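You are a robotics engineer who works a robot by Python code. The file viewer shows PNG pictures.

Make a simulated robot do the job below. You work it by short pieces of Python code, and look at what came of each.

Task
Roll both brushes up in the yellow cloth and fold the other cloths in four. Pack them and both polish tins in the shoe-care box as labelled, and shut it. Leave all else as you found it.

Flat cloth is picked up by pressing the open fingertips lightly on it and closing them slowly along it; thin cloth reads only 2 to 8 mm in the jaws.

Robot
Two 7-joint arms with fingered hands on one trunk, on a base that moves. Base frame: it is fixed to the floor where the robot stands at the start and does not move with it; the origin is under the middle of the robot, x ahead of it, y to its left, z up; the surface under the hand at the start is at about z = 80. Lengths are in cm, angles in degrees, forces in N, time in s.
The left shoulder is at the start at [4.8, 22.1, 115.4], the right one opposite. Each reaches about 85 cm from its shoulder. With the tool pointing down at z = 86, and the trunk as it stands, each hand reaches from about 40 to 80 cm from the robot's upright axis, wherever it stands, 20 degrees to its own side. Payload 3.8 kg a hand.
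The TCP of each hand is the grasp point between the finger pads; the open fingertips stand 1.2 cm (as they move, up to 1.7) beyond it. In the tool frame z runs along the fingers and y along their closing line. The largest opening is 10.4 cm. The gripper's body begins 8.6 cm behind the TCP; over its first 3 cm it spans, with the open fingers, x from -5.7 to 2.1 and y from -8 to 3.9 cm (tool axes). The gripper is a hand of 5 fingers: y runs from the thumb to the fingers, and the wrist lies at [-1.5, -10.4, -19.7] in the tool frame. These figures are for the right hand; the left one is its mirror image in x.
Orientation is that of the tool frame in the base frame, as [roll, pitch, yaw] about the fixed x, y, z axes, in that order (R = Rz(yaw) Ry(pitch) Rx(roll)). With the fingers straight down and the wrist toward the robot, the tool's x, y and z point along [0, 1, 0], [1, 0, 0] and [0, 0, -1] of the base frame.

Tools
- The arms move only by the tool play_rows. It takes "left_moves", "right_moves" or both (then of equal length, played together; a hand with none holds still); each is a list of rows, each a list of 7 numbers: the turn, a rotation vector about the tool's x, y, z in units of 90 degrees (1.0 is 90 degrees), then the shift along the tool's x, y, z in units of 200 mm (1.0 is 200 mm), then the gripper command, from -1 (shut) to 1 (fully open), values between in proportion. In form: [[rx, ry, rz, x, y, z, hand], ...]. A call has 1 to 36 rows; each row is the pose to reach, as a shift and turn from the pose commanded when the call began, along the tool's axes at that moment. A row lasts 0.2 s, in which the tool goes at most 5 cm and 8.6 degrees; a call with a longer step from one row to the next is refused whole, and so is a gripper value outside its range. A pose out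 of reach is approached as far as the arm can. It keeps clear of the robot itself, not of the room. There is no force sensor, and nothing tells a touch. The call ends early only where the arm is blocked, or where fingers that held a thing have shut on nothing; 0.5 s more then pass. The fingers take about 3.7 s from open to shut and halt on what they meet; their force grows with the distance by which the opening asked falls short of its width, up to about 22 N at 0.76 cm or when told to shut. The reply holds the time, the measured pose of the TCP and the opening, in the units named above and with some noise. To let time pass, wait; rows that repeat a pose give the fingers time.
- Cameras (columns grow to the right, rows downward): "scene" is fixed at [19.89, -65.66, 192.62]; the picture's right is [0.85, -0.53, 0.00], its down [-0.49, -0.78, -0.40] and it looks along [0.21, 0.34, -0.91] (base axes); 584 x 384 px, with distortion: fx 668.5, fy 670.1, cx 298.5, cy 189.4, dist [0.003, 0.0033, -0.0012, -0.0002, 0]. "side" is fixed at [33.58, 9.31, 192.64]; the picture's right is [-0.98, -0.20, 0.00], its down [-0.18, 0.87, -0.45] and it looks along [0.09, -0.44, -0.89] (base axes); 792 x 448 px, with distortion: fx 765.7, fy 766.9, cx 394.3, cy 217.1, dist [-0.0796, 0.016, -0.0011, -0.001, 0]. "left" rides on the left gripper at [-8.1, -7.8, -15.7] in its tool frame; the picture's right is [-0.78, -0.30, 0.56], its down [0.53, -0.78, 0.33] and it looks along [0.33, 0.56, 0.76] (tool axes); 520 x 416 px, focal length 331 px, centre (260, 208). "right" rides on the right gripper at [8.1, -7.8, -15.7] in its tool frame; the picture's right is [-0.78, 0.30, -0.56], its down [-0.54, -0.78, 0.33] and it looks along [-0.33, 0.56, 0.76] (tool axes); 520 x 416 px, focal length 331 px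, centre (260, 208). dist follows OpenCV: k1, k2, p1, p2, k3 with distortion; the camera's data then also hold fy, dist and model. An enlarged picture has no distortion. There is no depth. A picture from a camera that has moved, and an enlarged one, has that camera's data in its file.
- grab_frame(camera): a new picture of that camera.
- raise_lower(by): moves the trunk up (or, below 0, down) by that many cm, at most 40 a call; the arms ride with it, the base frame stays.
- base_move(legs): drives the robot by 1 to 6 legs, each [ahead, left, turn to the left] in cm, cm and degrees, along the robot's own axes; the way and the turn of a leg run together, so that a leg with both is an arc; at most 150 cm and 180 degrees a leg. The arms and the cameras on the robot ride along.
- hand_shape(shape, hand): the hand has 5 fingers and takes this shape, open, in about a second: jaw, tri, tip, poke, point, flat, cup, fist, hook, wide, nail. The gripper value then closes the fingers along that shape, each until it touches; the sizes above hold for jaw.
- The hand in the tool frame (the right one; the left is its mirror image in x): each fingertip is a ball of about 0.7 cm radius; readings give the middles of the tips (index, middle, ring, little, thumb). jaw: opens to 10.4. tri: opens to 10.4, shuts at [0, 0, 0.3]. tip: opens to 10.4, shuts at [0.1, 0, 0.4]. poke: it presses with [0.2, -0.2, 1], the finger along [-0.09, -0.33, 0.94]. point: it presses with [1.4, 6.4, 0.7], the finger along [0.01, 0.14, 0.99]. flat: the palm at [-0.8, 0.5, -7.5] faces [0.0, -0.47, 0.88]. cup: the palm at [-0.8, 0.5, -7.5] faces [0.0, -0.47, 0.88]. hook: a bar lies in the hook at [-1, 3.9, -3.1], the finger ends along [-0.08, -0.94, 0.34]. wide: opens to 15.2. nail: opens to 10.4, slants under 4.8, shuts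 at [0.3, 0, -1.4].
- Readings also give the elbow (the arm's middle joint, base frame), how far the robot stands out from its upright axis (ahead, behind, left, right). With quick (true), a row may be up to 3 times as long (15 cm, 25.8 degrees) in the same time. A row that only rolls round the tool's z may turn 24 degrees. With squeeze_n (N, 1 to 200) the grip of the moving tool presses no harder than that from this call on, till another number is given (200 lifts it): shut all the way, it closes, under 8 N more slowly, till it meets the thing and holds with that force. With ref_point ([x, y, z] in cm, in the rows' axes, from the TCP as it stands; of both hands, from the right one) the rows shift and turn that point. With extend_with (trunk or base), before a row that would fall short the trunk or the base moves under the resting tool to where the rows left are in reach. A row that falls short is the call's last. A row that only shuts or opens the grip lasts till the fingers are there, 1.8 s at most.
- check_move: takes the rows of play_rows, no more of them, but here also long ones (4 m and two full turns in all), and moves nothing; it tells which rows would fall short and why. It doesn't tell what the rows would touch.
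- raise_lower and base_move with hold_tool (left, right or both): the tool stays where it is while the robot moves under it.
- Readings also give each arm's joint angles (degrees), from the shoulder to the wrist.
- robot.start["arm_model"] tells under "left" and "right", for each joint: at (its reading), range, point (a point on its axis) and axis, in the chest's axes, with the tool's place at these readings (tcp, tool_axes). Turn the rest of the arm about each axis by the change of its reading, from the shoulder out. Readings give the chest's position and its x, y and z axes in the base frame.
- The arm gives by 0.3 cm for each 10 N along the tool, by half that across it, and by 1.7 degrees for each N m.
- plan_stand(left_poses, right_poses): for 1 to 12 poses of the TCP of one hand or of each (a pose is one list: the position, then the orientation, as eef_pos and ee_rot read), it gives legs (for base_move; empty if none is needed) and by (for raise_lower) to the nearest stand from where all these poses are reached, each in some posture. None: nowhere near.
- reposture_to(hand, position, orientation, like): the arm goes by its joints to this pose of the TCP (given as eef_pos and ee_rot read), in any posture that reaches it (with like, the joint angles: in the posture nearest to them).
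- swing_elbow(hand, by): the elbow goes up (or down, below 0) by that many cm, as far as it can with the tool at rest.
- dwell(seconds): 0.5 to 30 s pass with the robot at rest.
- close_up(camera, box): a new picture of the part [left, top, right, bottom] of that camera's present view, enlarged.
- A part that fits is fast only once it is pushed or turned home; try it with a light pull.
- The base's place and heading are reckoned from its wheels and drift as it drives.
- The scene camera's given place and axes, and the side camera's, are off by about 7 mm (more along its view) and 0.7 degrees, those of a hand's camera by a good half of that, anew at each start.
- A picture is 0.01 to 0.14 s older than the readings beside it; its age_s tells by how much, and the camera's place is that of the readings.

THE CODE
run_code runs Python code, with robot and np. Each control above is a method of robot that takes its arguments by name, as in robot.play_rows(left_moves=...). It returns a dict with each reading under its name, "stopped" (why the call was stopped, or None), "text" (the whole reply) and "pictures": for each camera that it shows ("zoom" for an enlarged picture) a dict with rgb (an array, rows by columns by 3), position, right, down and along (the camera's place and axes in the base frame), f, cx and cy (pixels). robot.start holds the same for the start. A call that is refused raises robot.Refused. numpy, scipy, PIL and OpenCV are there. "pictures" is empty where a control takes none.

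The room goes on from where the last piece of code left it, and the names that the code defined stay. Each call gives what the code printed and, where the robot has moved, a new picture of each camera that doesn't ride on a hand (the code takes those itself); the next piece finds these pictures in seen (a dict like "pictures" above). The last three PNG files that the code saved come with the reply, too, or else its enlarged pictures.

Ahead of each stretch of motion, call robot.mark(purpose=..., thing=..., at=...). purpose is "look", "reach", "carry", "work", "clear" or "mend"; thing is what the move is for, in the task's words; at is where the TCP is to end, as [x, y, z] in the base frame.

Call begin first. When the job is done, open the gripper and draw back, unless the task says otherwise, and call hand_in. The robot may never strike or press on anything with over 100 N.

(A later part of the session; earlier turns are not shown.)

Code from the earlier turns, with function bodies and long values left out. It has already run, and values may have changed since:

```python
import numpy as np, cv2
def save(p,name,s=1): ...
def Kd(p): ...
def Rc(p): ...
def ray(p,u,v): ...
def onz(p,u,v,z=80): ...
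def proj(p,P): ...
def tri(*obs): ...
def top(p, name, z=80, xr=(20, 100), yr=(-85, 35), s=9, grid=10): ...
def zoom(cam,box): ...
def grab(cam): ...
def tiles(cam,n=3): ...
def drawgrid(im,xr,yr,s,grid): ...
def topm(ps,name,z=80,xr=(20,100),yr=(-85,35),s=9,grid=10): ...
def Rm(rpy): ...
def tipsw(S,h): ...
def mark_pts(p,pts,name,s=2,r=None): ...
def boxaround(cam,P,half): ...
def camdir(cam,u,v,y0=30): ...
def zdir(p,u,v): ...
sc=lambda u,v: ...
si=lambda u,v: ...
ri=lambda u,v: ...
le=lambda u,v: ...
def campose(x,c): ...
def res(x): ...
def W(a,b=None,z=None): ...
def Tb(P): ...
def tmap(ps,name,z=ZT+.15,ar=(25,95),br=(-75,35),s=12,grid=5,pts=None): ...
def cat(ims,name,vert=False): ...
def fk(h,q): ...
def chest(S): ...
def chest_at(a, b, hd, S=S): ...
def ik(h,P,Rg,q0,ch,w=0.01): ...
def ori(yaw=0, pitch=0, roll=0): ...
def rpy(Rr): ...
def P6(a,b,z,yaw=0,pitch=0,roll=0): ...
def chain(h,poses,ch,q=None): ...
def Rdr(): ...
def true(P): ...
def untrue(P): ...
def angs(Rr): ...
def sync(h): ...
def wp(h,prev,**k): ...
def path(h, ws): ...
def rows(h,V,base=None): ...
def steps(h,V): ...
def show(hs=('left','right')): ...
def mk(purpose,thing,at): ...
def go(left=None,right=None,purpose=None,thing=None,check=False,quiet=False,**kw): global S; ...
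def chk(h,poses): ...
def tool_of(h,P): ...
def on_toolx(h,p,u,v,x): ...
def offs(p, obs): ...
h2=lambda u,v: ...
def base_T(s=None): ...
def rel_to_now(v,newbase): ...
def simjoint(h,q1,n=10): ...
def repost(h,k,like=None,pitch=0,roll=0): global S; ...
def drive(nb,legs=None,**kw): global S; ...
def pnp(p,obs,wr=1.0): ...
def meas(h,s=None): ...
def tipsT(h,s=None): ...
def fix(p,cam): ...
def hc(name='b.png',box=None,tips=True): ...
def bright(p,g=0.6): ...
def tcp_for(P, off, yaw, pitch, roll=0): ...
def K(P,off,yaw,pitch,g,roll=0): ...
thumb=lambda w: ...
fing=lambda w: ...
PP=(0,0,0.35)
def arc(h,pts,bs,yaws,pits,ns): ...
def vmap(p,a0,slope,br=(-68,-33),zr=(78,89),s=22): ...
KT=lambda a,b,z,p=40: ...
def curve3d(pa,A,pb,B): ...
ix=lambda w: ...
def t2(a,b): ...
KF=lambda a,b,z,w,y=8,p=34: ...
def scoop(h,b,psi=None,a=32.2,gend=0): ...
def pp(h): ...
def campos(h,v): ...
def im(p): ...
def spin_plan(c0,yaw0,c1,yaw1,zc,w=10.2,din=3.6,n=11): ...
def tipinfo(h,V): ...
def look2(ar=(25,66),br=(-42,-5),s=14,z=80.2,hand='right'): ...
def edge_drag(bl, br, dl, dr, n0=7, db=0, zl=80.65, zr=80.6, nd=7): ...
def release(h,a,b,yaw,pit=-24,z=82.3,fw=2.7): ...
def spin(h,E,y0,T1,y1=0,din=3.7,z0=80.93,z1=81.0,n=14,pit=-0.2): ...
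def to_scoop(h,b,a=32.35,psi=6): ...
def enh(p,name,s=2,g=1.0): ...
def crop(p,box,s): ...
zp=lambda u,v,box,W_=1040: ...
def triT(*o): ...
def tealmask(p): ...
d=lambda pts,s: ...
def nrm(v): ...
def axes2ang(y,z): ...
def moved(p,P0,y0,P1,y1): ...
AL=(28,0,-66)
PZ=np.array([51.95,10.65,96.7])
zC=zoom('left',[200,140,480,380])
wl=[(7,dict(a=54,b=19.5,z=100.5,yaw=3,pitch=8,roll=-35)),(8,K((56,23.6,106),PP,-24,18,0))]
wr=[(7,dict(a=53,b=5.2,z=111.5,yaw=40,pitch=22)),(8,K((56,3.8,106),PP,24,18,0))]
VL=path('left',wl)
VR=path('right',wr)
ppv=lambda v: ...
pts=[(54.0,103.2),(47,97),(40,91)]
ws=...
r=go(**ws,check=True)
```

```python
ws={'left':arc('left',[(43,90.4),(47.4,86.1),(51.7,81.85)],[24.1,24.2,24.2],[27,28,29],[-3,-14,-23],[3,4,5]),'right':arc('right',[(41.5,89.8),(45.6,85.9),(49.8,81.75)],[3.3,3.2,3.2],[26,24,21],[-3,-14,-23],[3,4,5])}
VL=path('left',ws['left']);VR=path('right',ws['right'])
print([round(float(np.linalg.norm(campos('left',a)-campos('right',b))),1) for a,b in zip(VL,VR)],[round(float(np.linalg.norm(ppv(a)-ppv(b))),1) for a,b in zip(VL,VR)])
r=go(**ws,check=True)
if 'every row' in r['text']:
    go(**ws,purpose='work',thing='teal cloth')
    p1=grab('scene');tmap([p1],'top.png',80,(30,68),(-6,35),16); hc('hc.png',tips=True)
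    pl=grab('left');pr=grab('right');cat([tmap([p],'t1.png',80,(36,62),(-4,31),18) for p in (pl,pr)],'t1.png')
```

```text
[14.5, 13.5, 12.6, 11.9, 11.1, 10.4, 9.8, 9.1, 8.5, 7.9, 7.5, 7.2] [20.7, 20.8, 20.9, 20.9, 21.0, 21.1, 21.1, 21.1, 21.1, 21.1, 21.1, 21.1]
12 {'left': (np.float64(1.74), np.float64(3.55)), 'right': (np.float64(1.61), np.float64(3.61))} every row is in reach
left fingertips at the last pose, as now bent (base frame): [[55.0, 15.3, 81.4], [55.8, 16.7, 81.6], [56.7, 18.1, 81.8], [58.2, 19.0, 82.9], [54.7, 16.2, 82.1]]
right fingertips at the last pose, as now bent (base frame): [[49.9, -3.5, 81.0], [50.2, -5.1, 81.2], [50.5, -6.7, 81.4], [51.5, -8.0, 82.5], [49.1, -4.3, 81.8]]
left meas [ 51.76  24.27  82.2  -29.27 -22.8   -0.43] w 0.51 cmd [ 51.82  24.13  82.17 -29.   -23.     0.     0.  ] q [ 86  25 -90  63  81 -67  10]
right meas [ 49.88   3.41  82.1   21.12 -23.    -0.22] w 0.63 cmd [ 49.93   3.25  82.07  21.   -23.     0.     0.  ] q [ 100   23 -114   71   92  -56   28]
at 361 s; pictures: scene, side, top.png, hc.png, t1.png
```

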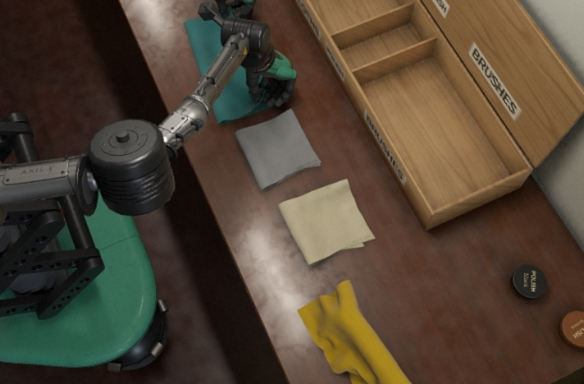

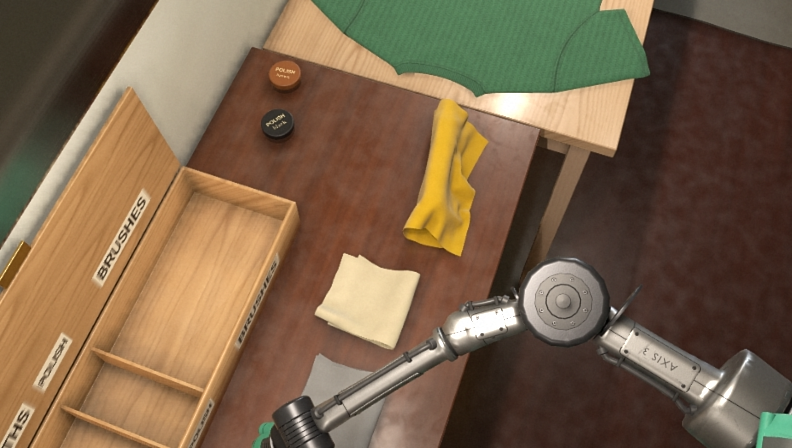

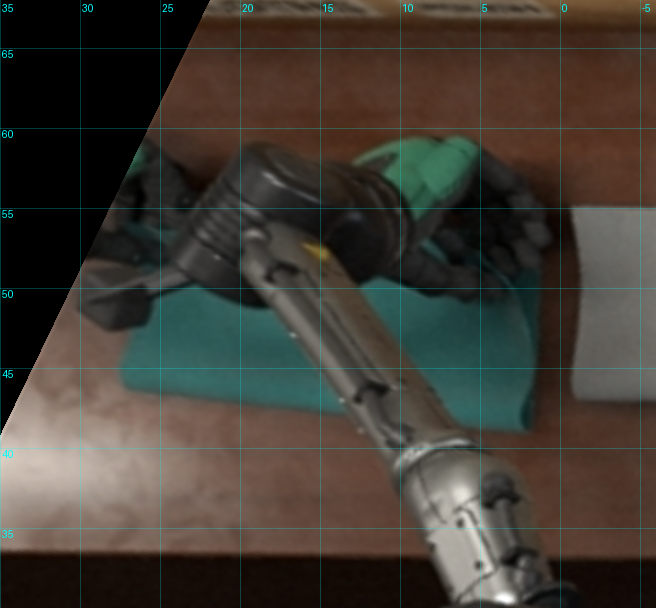

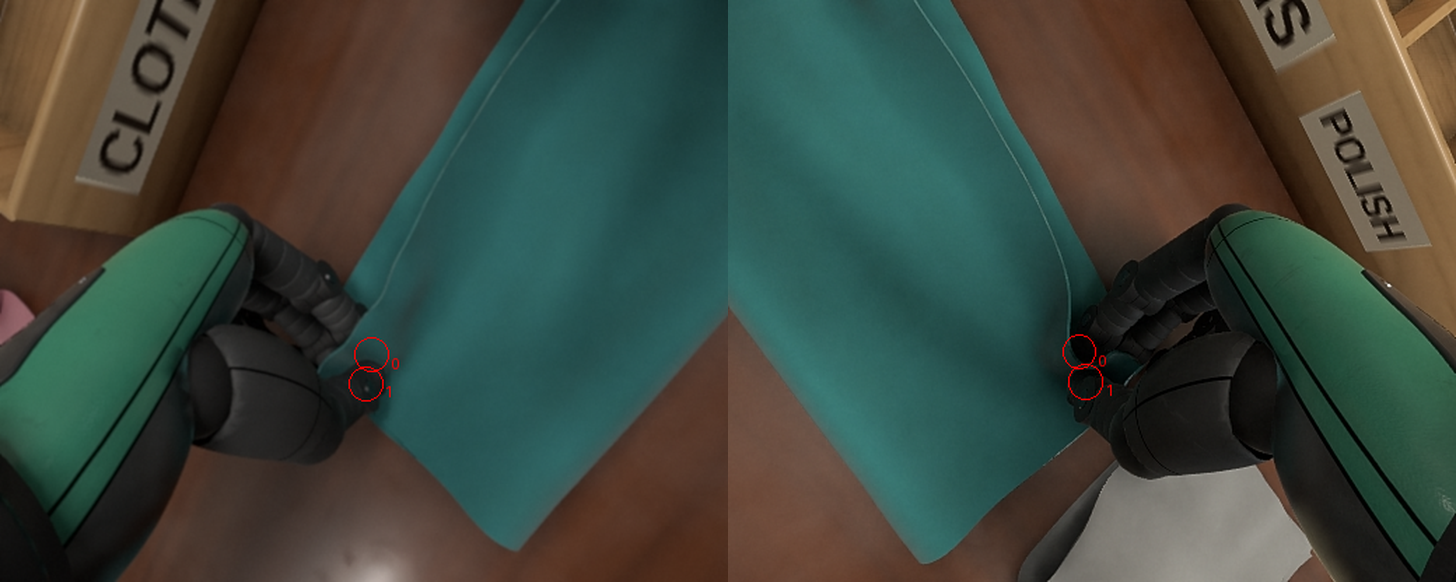

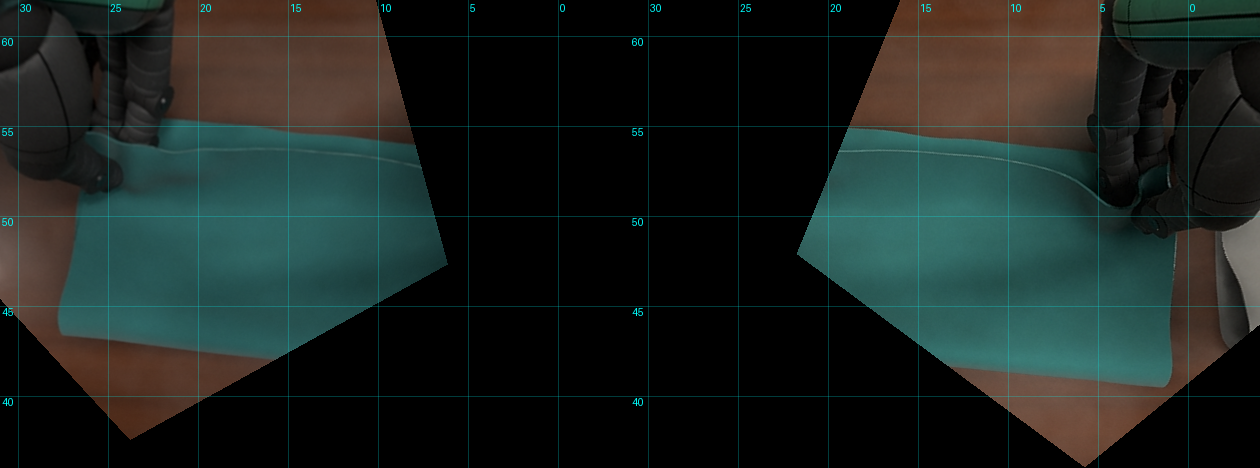

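```python
def release2(h,a,b,yaw,pit=-23,z=82.3,fw=2.2):
    return [(3,K((a,b,z+0.3),thumb(1.5),yaw,pit+6,1.5)),(3,K((a+fw,b,z+0.1),thumb(2.0),yaw,-9,2.0)),(3,K((a+fw+0.3,b,86),thumb(3.5),yaw,-2,3.5))]
wl=release2('left',51.7,24.5,-29)+[(3,dict(a=54,b=23,z=87.5,yaw=-45,pitch=0,g=5.5)),(9,dict(a=48.7,b=17.5,z=85,yaw=-94,pitch=0,g=10.2))]
wr=release2('right',49.8,3.0,21)+[(9,dict(a=44,b=-8,z=94,yaw=35,pitch=22,g=6))]
print(tipinfo('left',path('left',wl))[:11])
VL=path('left',wl);VR=path('right',wr)
print([round(float(np.linalg.norm(campos('left',a)-campos('right',b))),1) for a,b in zip(VL,VR)])
r=go(left=wl,right=wr,check=True)
if 'every row' in r['text']:
    go(left=wl,right=wr,purpose='clear',thing='teal cloth')
    p1=grab('scene');tmap([p1],'top.png',80,(30,68),(-6,35),16); hc('hc.png',tips=True)
    pl=grab('left');pr=grab('right');cat([tmap([p],'t1.png',80.1,(36,66),(-4,31),18) for p in (pl,pr)],'t1.png')
```

```text
[[51.2, 82.3, 52.7, 81.5], [51.4, 82.5, 53.4, 81.6], [51.7, 82.6, 54.2, 81.6], [52.4, 82.5, 55.1, 81.6], [53.3, 82.5, 56.1, 81.7], [53.9, 82.4, 56.9, 81.7], [54.2, 83.2, 57.5, 82.6], [54.3, 84.8, 58.2, 84.4], [54.2, 86.0, 58.6, 85.7], [53.5, 86.6, 58.3, 86.4], [52.4, 87.0, 57.4, 86.9]]
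[7.3, 7.6, 8.0, 8.6, 9.2, 9.8, 10.2, 10.6, 10.9, 12.1, 14.8, 18.1, 21.5, 25.2, 28.7, 32.0, 34.8, 36.9]
21 {'left': (np.float64(1.73), np.float64(6.55)), 'right': (np.float64(2.56), np.float64(3.65))} every row is in reach
left fingertips at the last pose, as now bent (base frame): [[50.2, 9.2, 84.6], [51.8, 9.1, 84.7], [53.4, 9.0, 84.9], [54.9, 8.5, 86.1], [50.8, 10.1, 84.9]]
right fingertips at the last pose, as now bent (base frame): [[42.7, -13.7, 93.7], [43.2, -15.2, 93.8], [43.8, -16.8, 93.8], [44.3, -18.2, 95.1], [41.9, -14.8, 93.6]]
left meas [ 48.71  17.66  85.01 -93.8    0.4    0.1 ] w 10.17 cmd [ 48.7  17.5  85.  -94.    0.    0.   10.2] q [ 79  27 -77  64 107 -68 -66]
right meas [44.06 -7.82 94.04 35.08 22.   -0.22] w 5.88 cmd [44. -8. 94. 35. 22.  0.  6.] q [ 120   78 -127  121   65  -17   24]
at 366 s; pictures: scene, side, top.png, hc.png, t1.png
```

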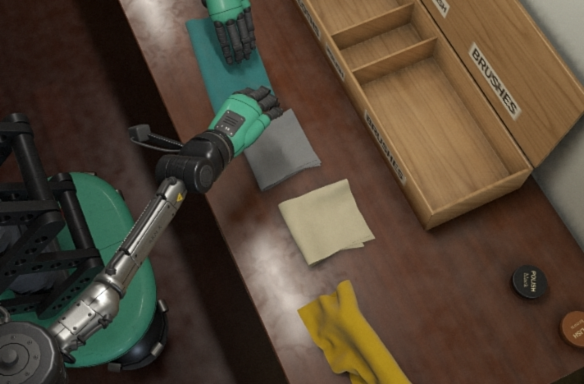

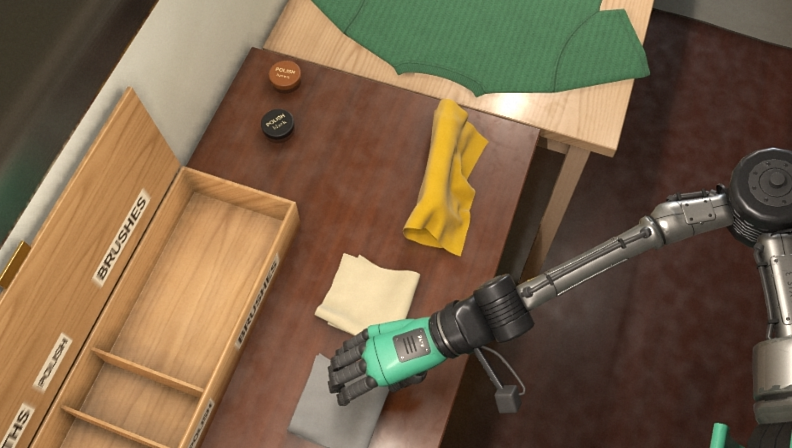

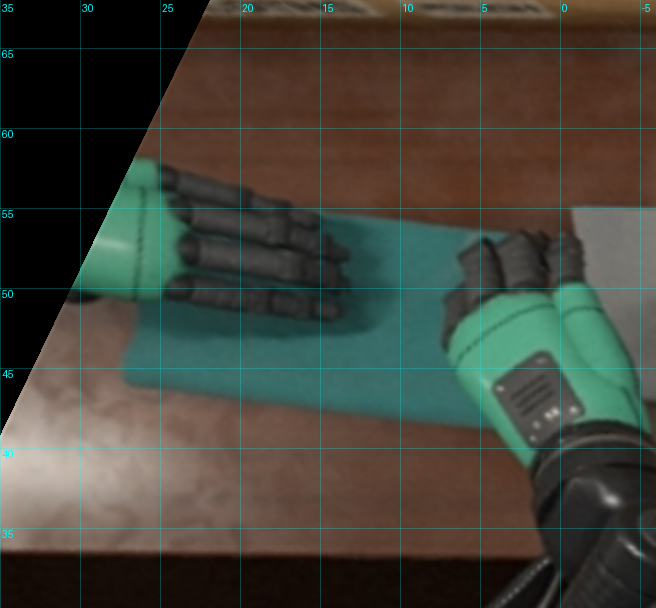

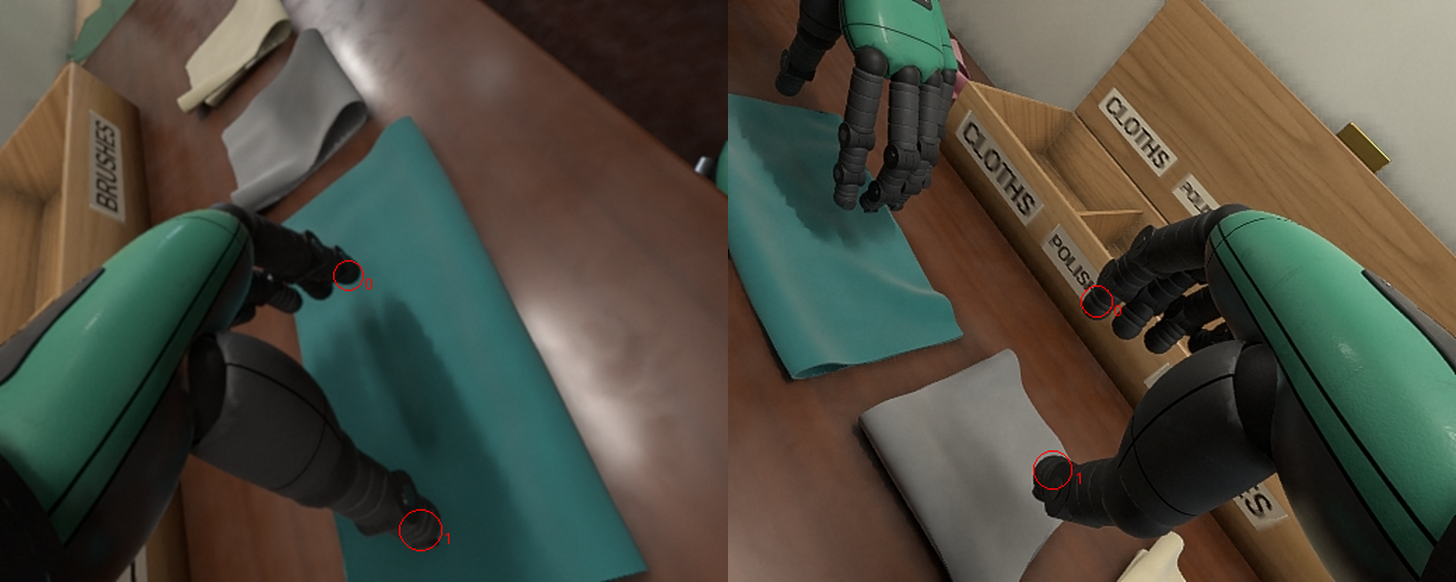

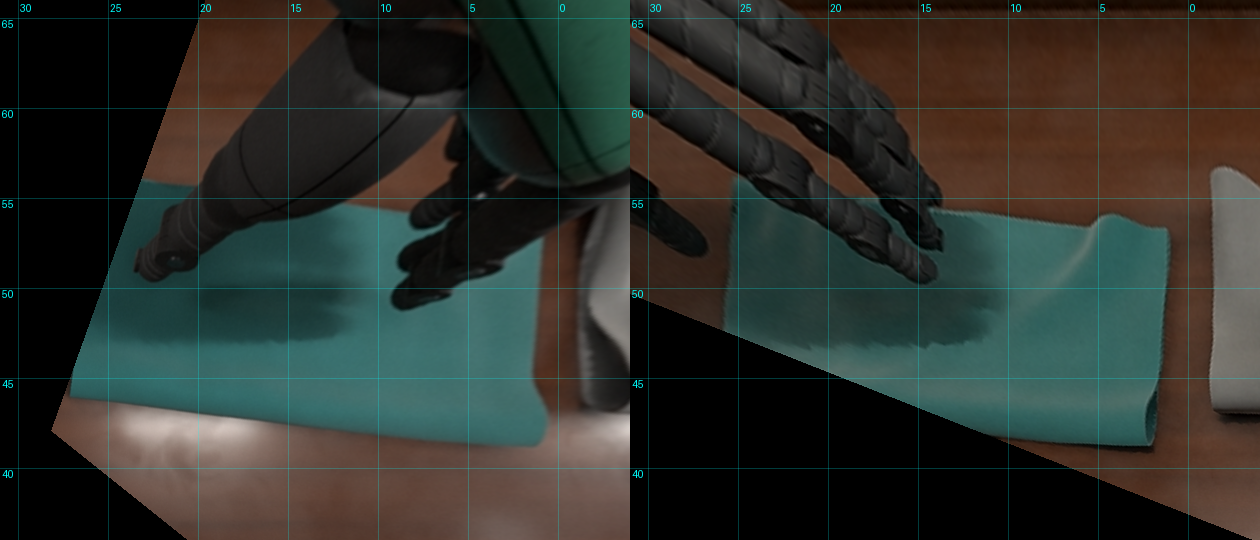

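```python
wl=spin('left',(50.0,26.1),-96.5,(34.6,40),z0=81.2,z1=81.25,n=17,pit=0)
wl[0][1]['z']=82.0
r=go(left=wl,check=True)
if 'every row' in r['text']:
    go(left=wl,purpose='work',thing='teal cloth')
    pl=grab('left');pr=grab('right');cat([tmap([p],'t1.png',80.1,(26,62),(25,55),18) for p in (pl,pr)],'t1.png');hc('hc.png',tips=True)
```

```text
23 {'left': (np.float64(1.95), np.float64(7.57))} every row is in reach
left fingertips at the last pose, as now bent (base frame): [[50.7, 32.0, 80.7], [51.3, 33.7, 80.7], [51.7, 35.4, 81.1], [51.4, 36.8, 82.9], [39.7, 34.0, 80.9]]
left meas [40.63 40.01 81.63 -0.19  1.   -0.3 ] w 10.05 cmd [40.48 40.   81.25  0.    0.    0.   10.2 ] q [ 66  75 -81 118  39 -51  61]
at 371 s; pictures: scene, side, t1.png, hc.png
```

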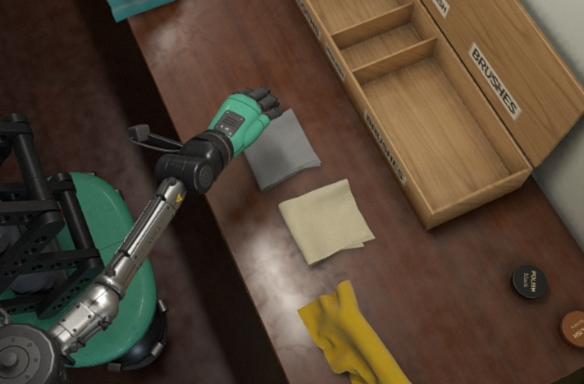

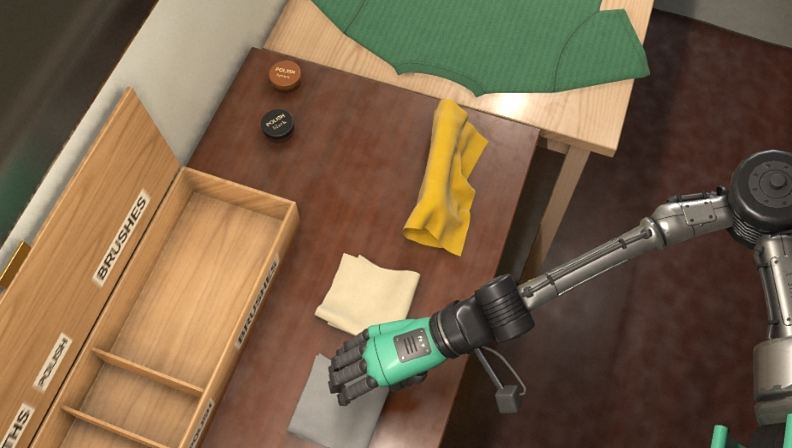

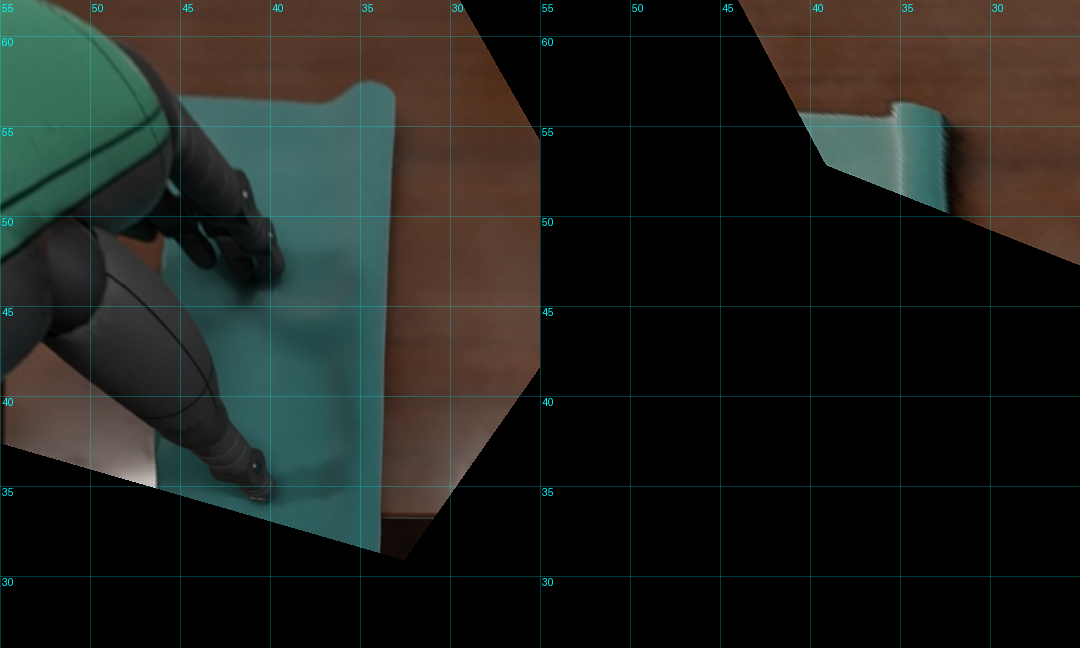

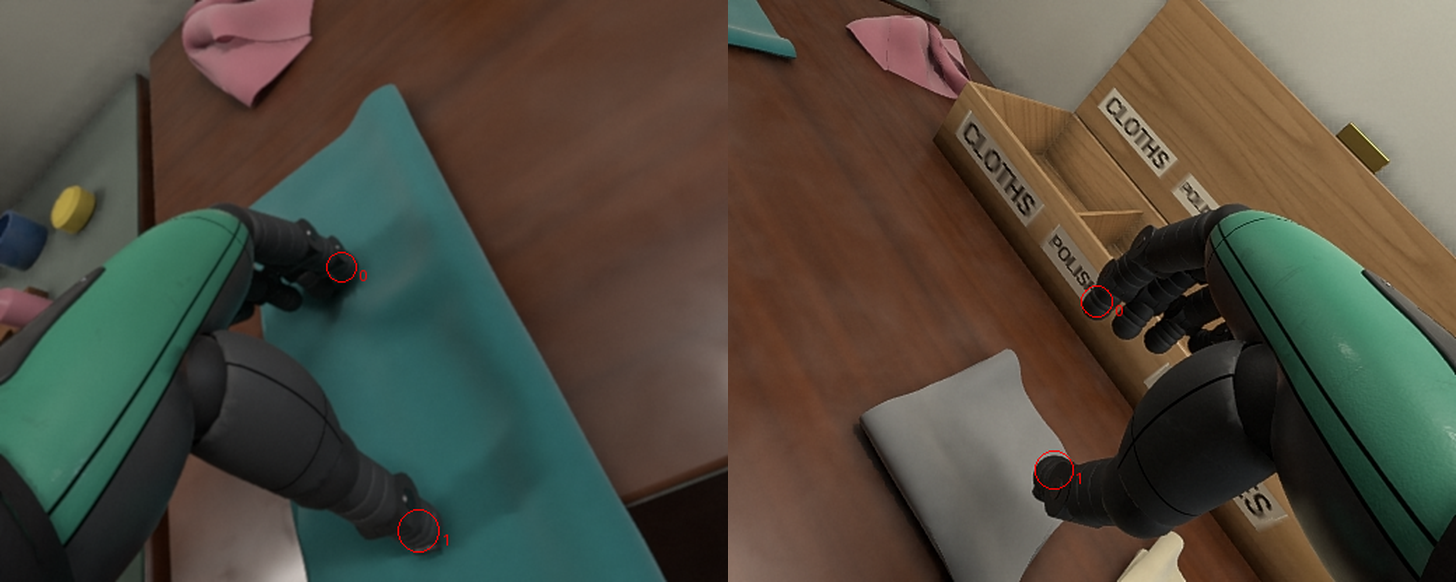

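```python
wl=to_scoop('left',39.8,a=32.6,psi=-6)
wl[0][1]['z']+=0.3; wl[2][1]['z']+=0.2
for k in wl[3:-1]: k[1]['z']+=0.15
print(tipinfo('left',path('left',wl))[:11])
r=go(left=wl,check=True)
if 'every row' in r['text']:
    go(left=wl,purpose='reach',thing='teal cloth',squeeze_n=15); print(pp('left'),tipsT('left').round(1))
    pl=grab('left');pr=grab('right');cat([tmap([p],'t1.png',80.1,(26,62),(25,55),18) for p in (pl,pr)],'t1.png');save(pl,'left.png',1.6)
```

```text
[[34.3, 82.2, 46.0, 82.1], [33.8, 83.3, 45.5, 83.2], [32.3, 83.0, 44.0, 83.3], [29.9, 82.3, 41.4, 83.4], [27.8, 81.3, 38.8, 83.5], [27.0, 80.4, 37.6, 83.5], [27.3, 79.0, 37.3, 83.2], [27.7, 77.2, 37.0, 82.6], [28.2, 75.7, 36.6, 82.0], [28.4, 75.1, 36.4, 81.7], [29.0, 75.2, 36.9, 81.7]]
31 {'left': (np.float64(2.55), np.float64(7.66))} every row is in reach
left fingertips at the last pose, as now bent (base frame): [[42.5, 32.3, 85.1], [42.9, 33.9, 85.0], [43.2, 35.7, 85.4], [42.1, 37.4, 86.5], [33.8, 35.0, 77.7]]
left meas [33.11 39.9  81.74 -5.55 39.9  -0.39] w 0.0 cmd [33.12 39.75 81.78 -6.   40.    0.    0.  ] q [ 50  88 -99 131 -59 -54 129]
[33.33 39.88 81.47] [[33.7 39.6 81.7]
 [33.6 41.  81.5]
 [33.4 42.6 81.7]
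 [33.  44.2 82.8]
 [32.6 40.1 80.8]]
at 378 s; pictures: scene, side, t1.png, left.png
```

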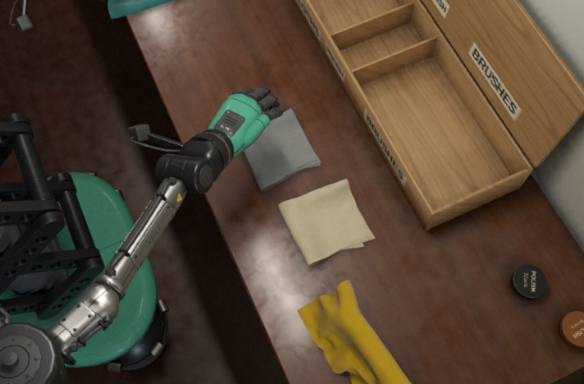

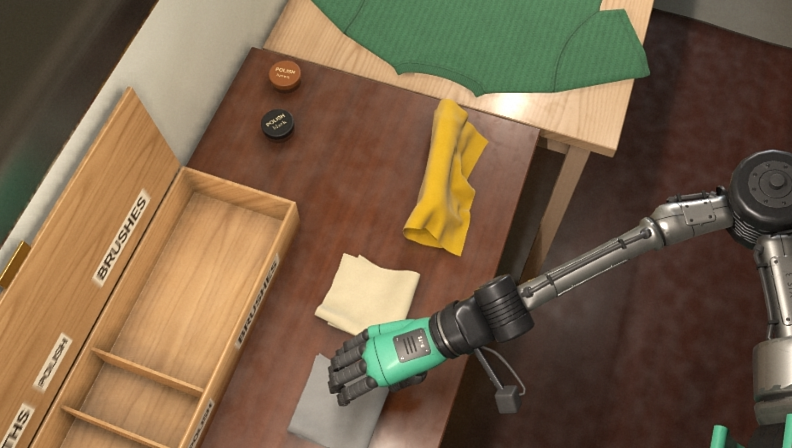

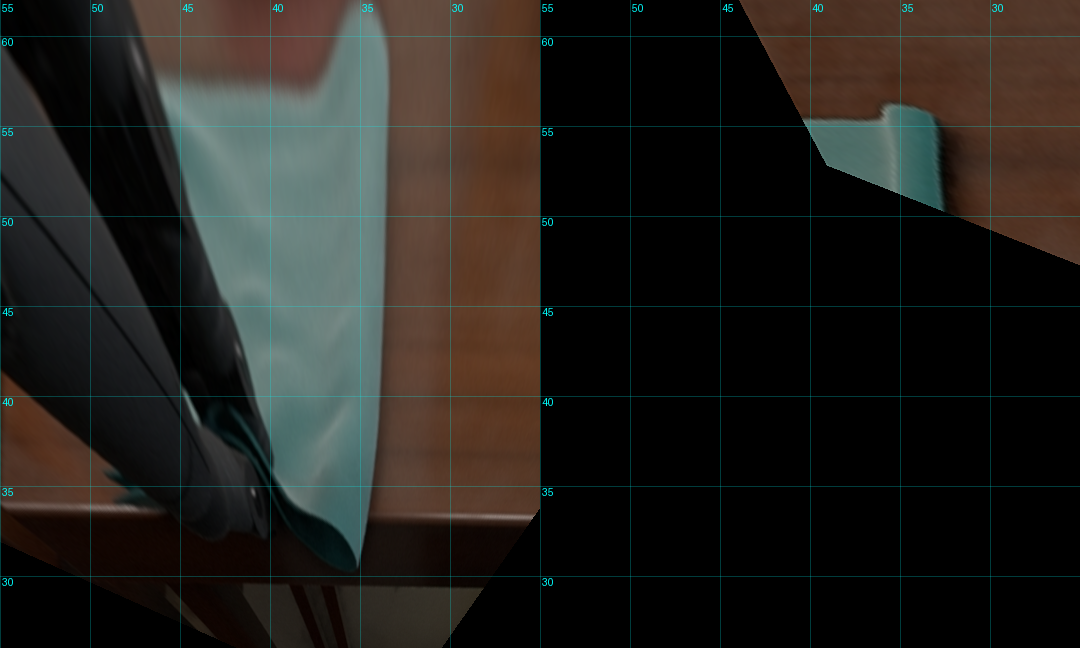

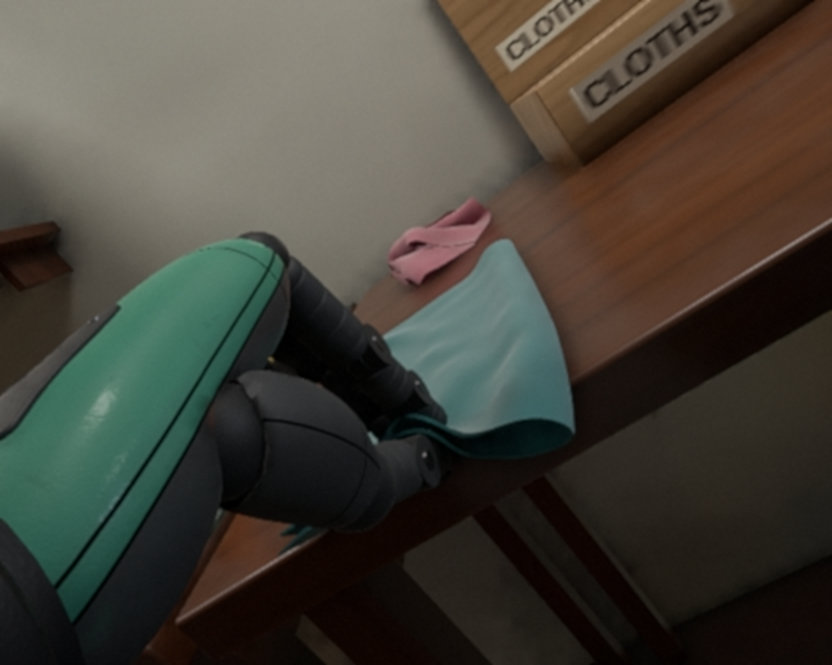

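```python
pts=[(36.2,84.6),(42.8,90.6),(47.3,86.6),(51.5,82.8)]
wl=arc('left',pts,[39.75,39.6,39.5,39.4],[5,2,0,0],[26,-2,-20,-32],[3,5,4,4])
r=go(left=wl,check=True)
if 'every row' in r['text']:
    go(left=wl,purpose='work',thing='teal cloth'); print(tipsT('left').round(1))
    pl=grab('left');pr=grab('right');cat([tmap([p],'t1.png',80.1,(36,62),(27,52),20) for p in (pl,pr)],'t1.png');save(pl,'left.png',1.6)
    z1=zoom('right',[0,0,140,110]);enh(z1,'z1.png',1.5,0.8)
```

```text
16 {'left': (np.float64(2.1), np.float64(5.92))} every row is in reach
left fingertips at the last pose, as now bent (base frame): [[56.5, 31.0, 82.4], [56.5, 32.4, 82.4], [56.8, 34.0, 82.9], [57.8, 35.4, 83.8], [55.5, 31.7, 83.1]]
left meas [ 51.74  39.57  83.12  -0.15 -32.2   -0.47] w 0.0 cmd [ 51.69  39.4   83.1    0.   -32.     0.     0.  ] q [ 82  34 -78  53  77 -80  18]
[[51.9 39.3 82.6]
 [51.6 40.5 82.7]
 [51.7 42.3 83.1]
 [52.6 43.8 84. ]
 [50.7 39.7 83.3]]
at 382 s; pictures: scene, side, t1.png, left.png, z1.png
```

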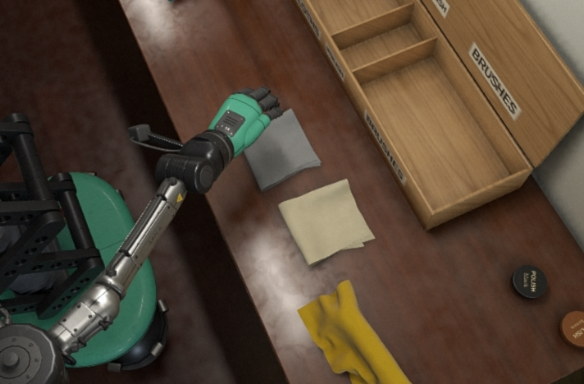

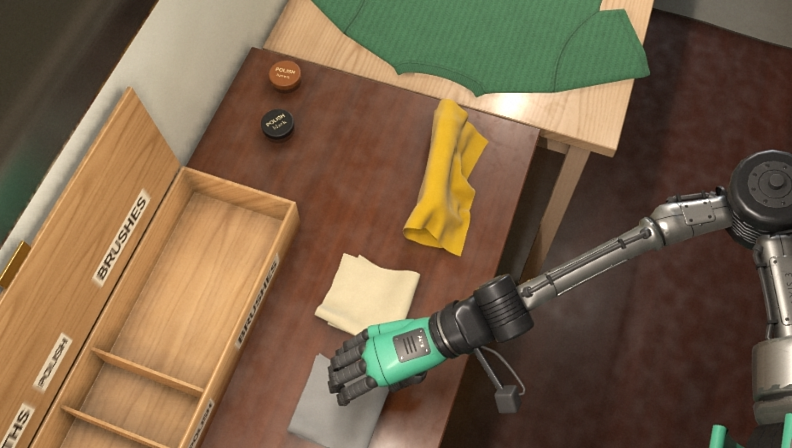

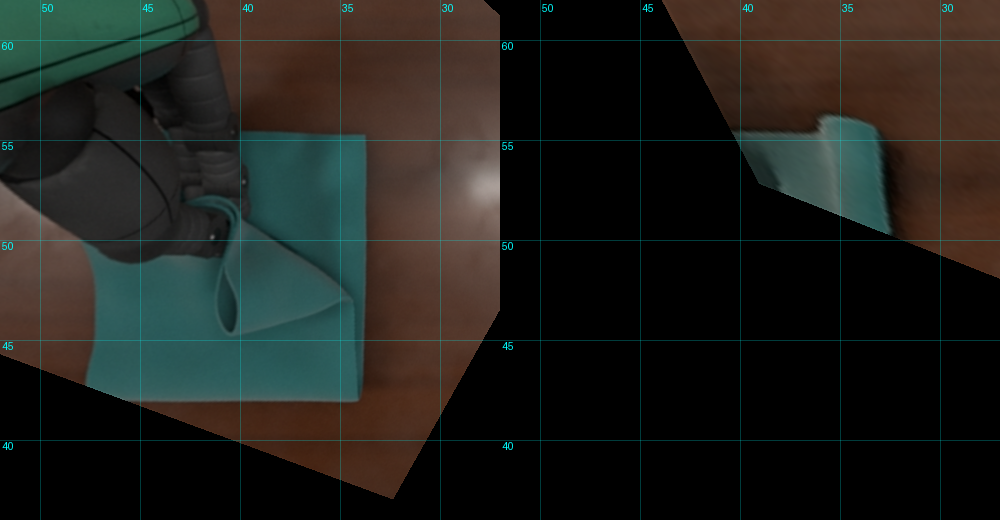

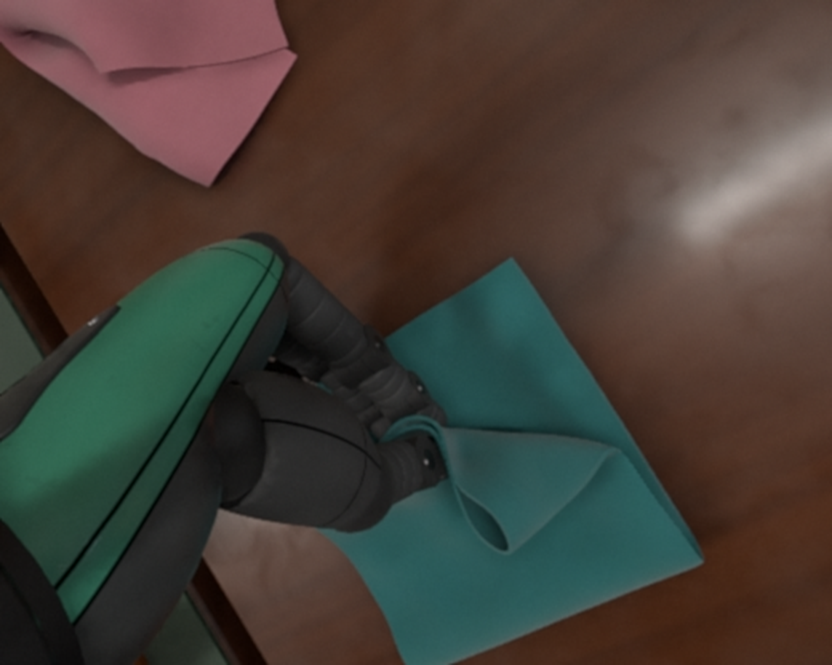

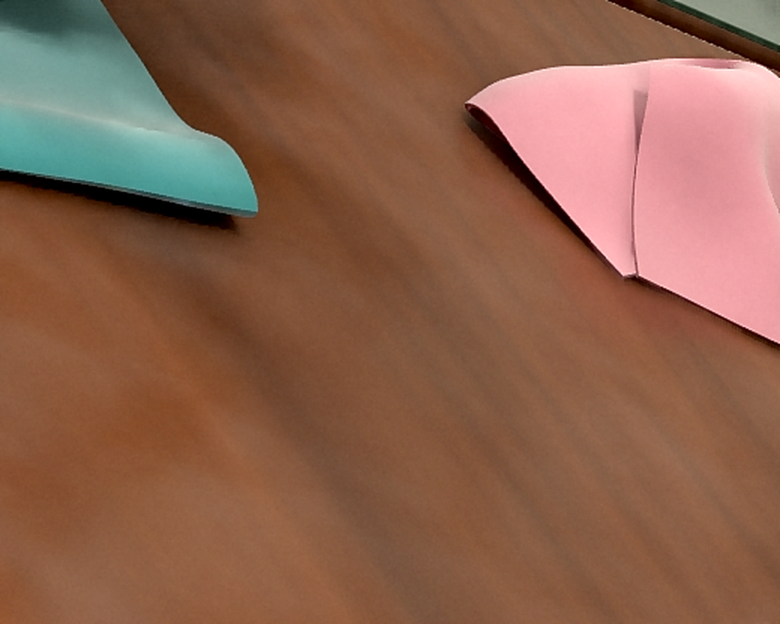

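```python
wl=arc('left',[(47.5,87.2),(44.8,89.6)],[39.4,39.4],[-18,-38],[-25,-18],[4,4])
r=go(left=wl,check=True)
if 'every row' in r['text']:
    go(left=wl,purpose='mend',thing='teal cloth')
    pl=grab('left');save(pl,'left.png',1.8);tmap([pl],'t1.png',80.1,(36,62),(27,52),20)
```

```text
8 {'left': (np.float64(1.84), np.float64(6.43))} every row is in reach
left fingertips at the last pose, as now bent (base frame): [[50.1, 32.1, 89.3], [49.2, 33.1, 89.3], [48.4, 34.6, 89.8], [48.1, 36.2, 90.8], [48.8, 31.8, 89.7]]
left meas [ 44.92  39.73  89.93  38.43 -17.8    0.11] w 0.0 cmd [ 44.89  39.47  89.93  38.   -18.     0.     0.  ] q [ 83  58 -78  99  64 -88  79]
at 384 s; pictures: scene, side, left.png, t1.png
```

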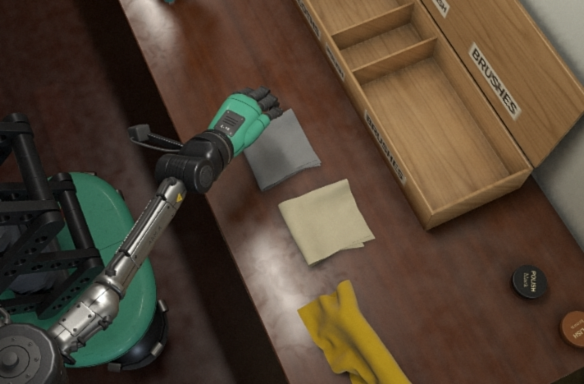

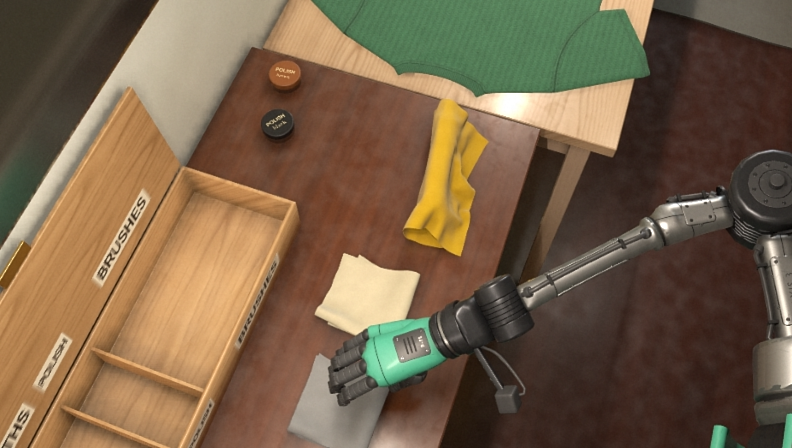

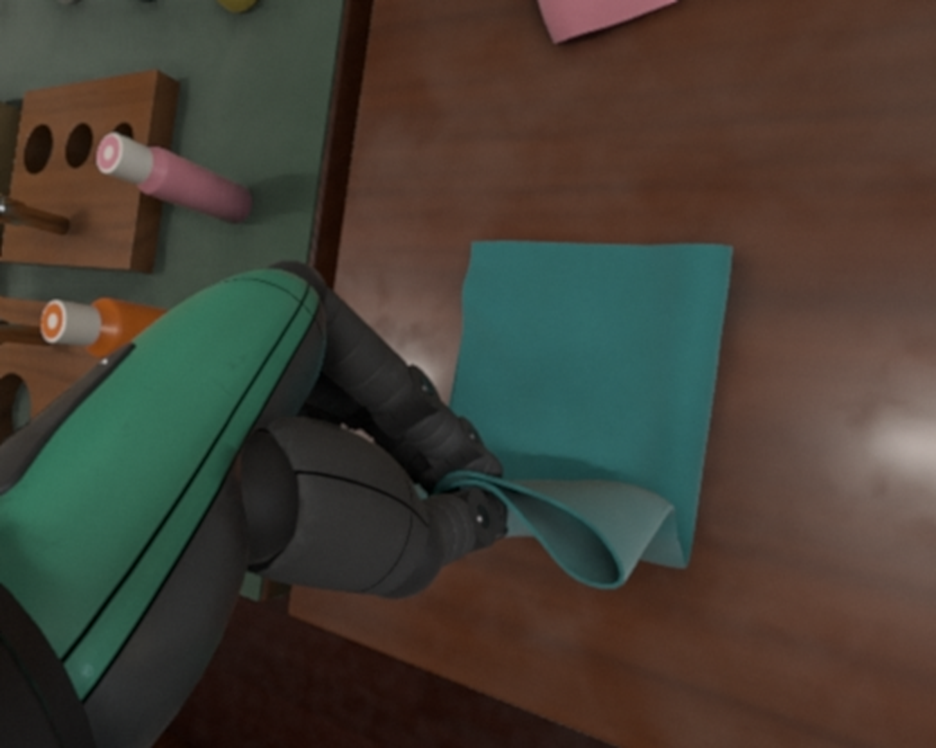

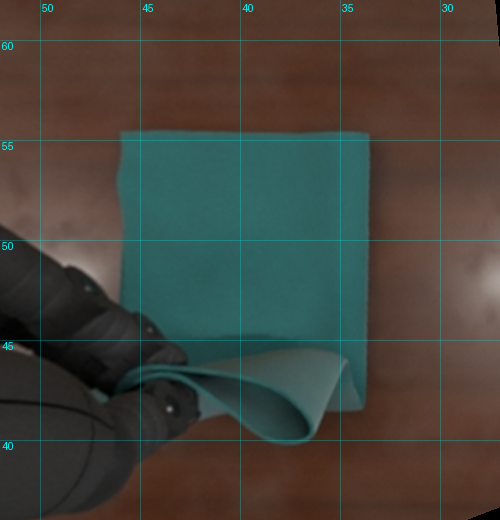

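```python
wl=arc('left',[(48.0,86.4)],[39.2],[-60],[-32],[6])
r=go(left=wl,check=True)
if 'every row' in r['text']:
    go(left=wl,purpose='mend',thing='teal cloth')
    pl=grab('left');save(pl,'left.png',1.8);tmap([pl],'t1.png',80.1,(36,62),(27,52),20)
```

```text
6 {'left': (np.float64(0.93), np.float64(5.31))} every row is in reach
left fingertips at the last pose, as now bent (base frame): [[53.2, 31.7, 86.0], [52.0, 32.2, 86.0], [50.8, 33.4, 86.5], [50.1, 34.9, 87.4], [52.2, 31.0, 86.7]]
left meas [ 48.14  39.54  86.64  60.14 -32.2   -0.12] w 0.0 cmd [ 48.09  39.36  86.7   60.   -32.     0.     0.  ] q [ 81  49 -76  78  74 -89  88]
at 386 s; pictures: scene, side, left.png, t1.png
```

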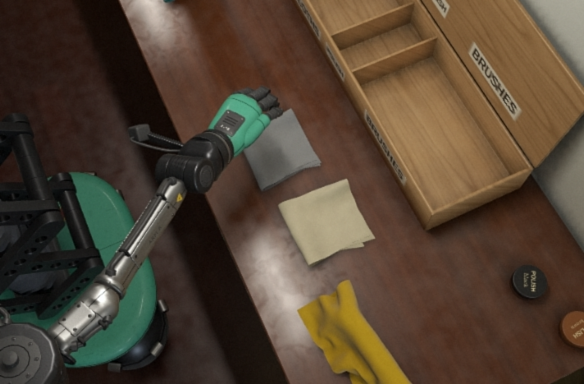

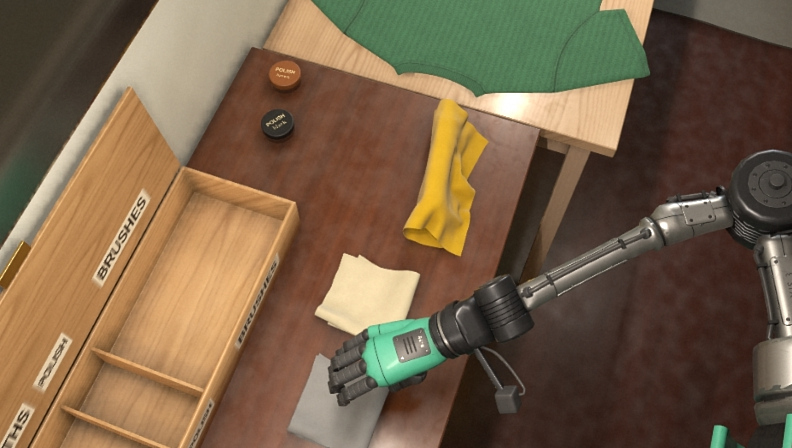

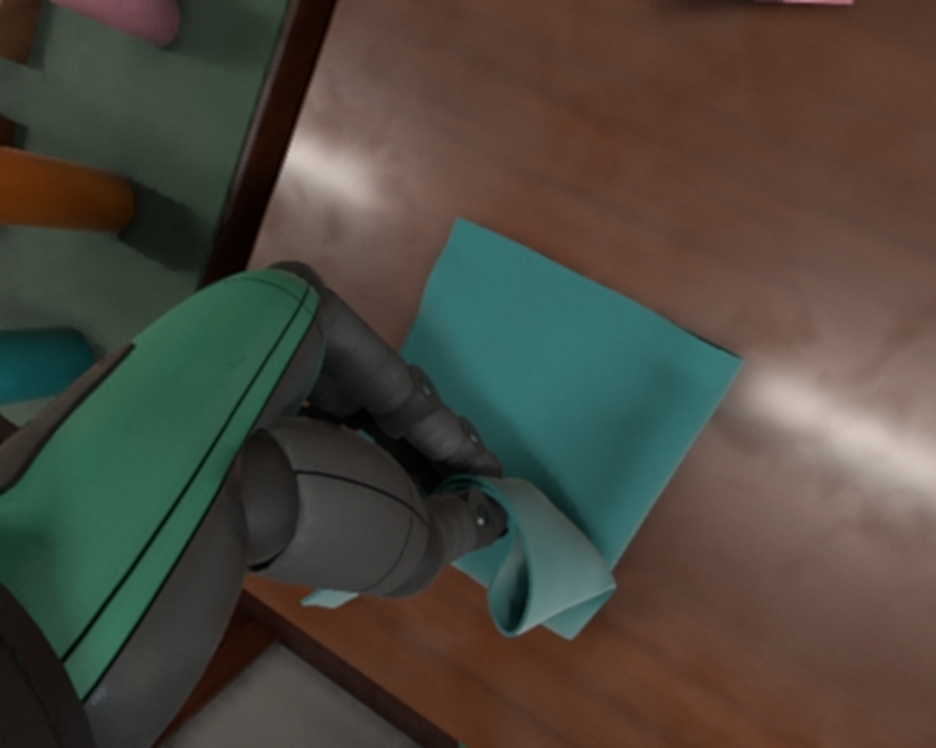

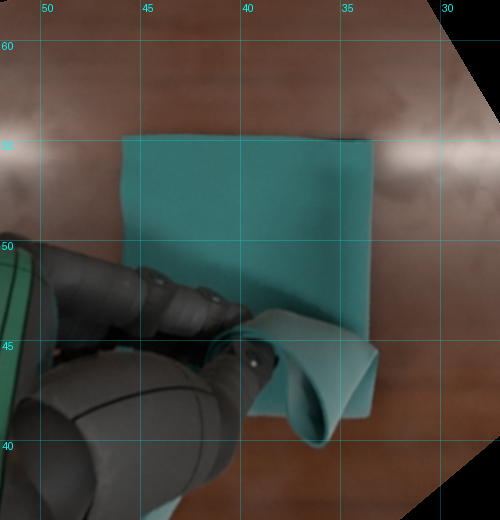

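```python
wl=arc('left',[(48.3,86.2),(52.3,82.55)],[39.3,39.4],[-5,18],[-28,-32],[9,6])
r=go(left=wl,check=True)
if 'every row' in r['text']:
    go(left=wl,purpose='work',thing='teal cloth')
    pl=grab('left');save(pl,'left.png',1.8);tmap([pl],'t1.png',81.5,(36,62),(27,52),24);print(tipsT('left').round(1))
```

```text
15 {'left': (np.float64(1.23), np.float64(7.13))} every row is in reach
left fingertips at the last pose, as now bent (base frame): [[57.3, 30.9, 82.1], [57.5, 32.2, 82.2], [58.4, 33.6, 82.7], [59.8, 34.6, 83.6], [56.4, 31.7, 82.9]]
left meas [ 52.42  39.51  82.75 -18.02 -32.    -0.24] w 0.0 cmd [ 52.48  39.34  82.85 -18.   -32.     0.     0.  ] q [ 83  31 -79  47  78 -79  -2]
[[52.4 39.2 82.2]
 [52.6 40.5 82.3]
 [53.2 42.1 82.7]
 [54.5 43.3 83.6]
 [51.4 40.  82.9]]
at 389 s; pictures: scene, side, left.png, t1.png
```

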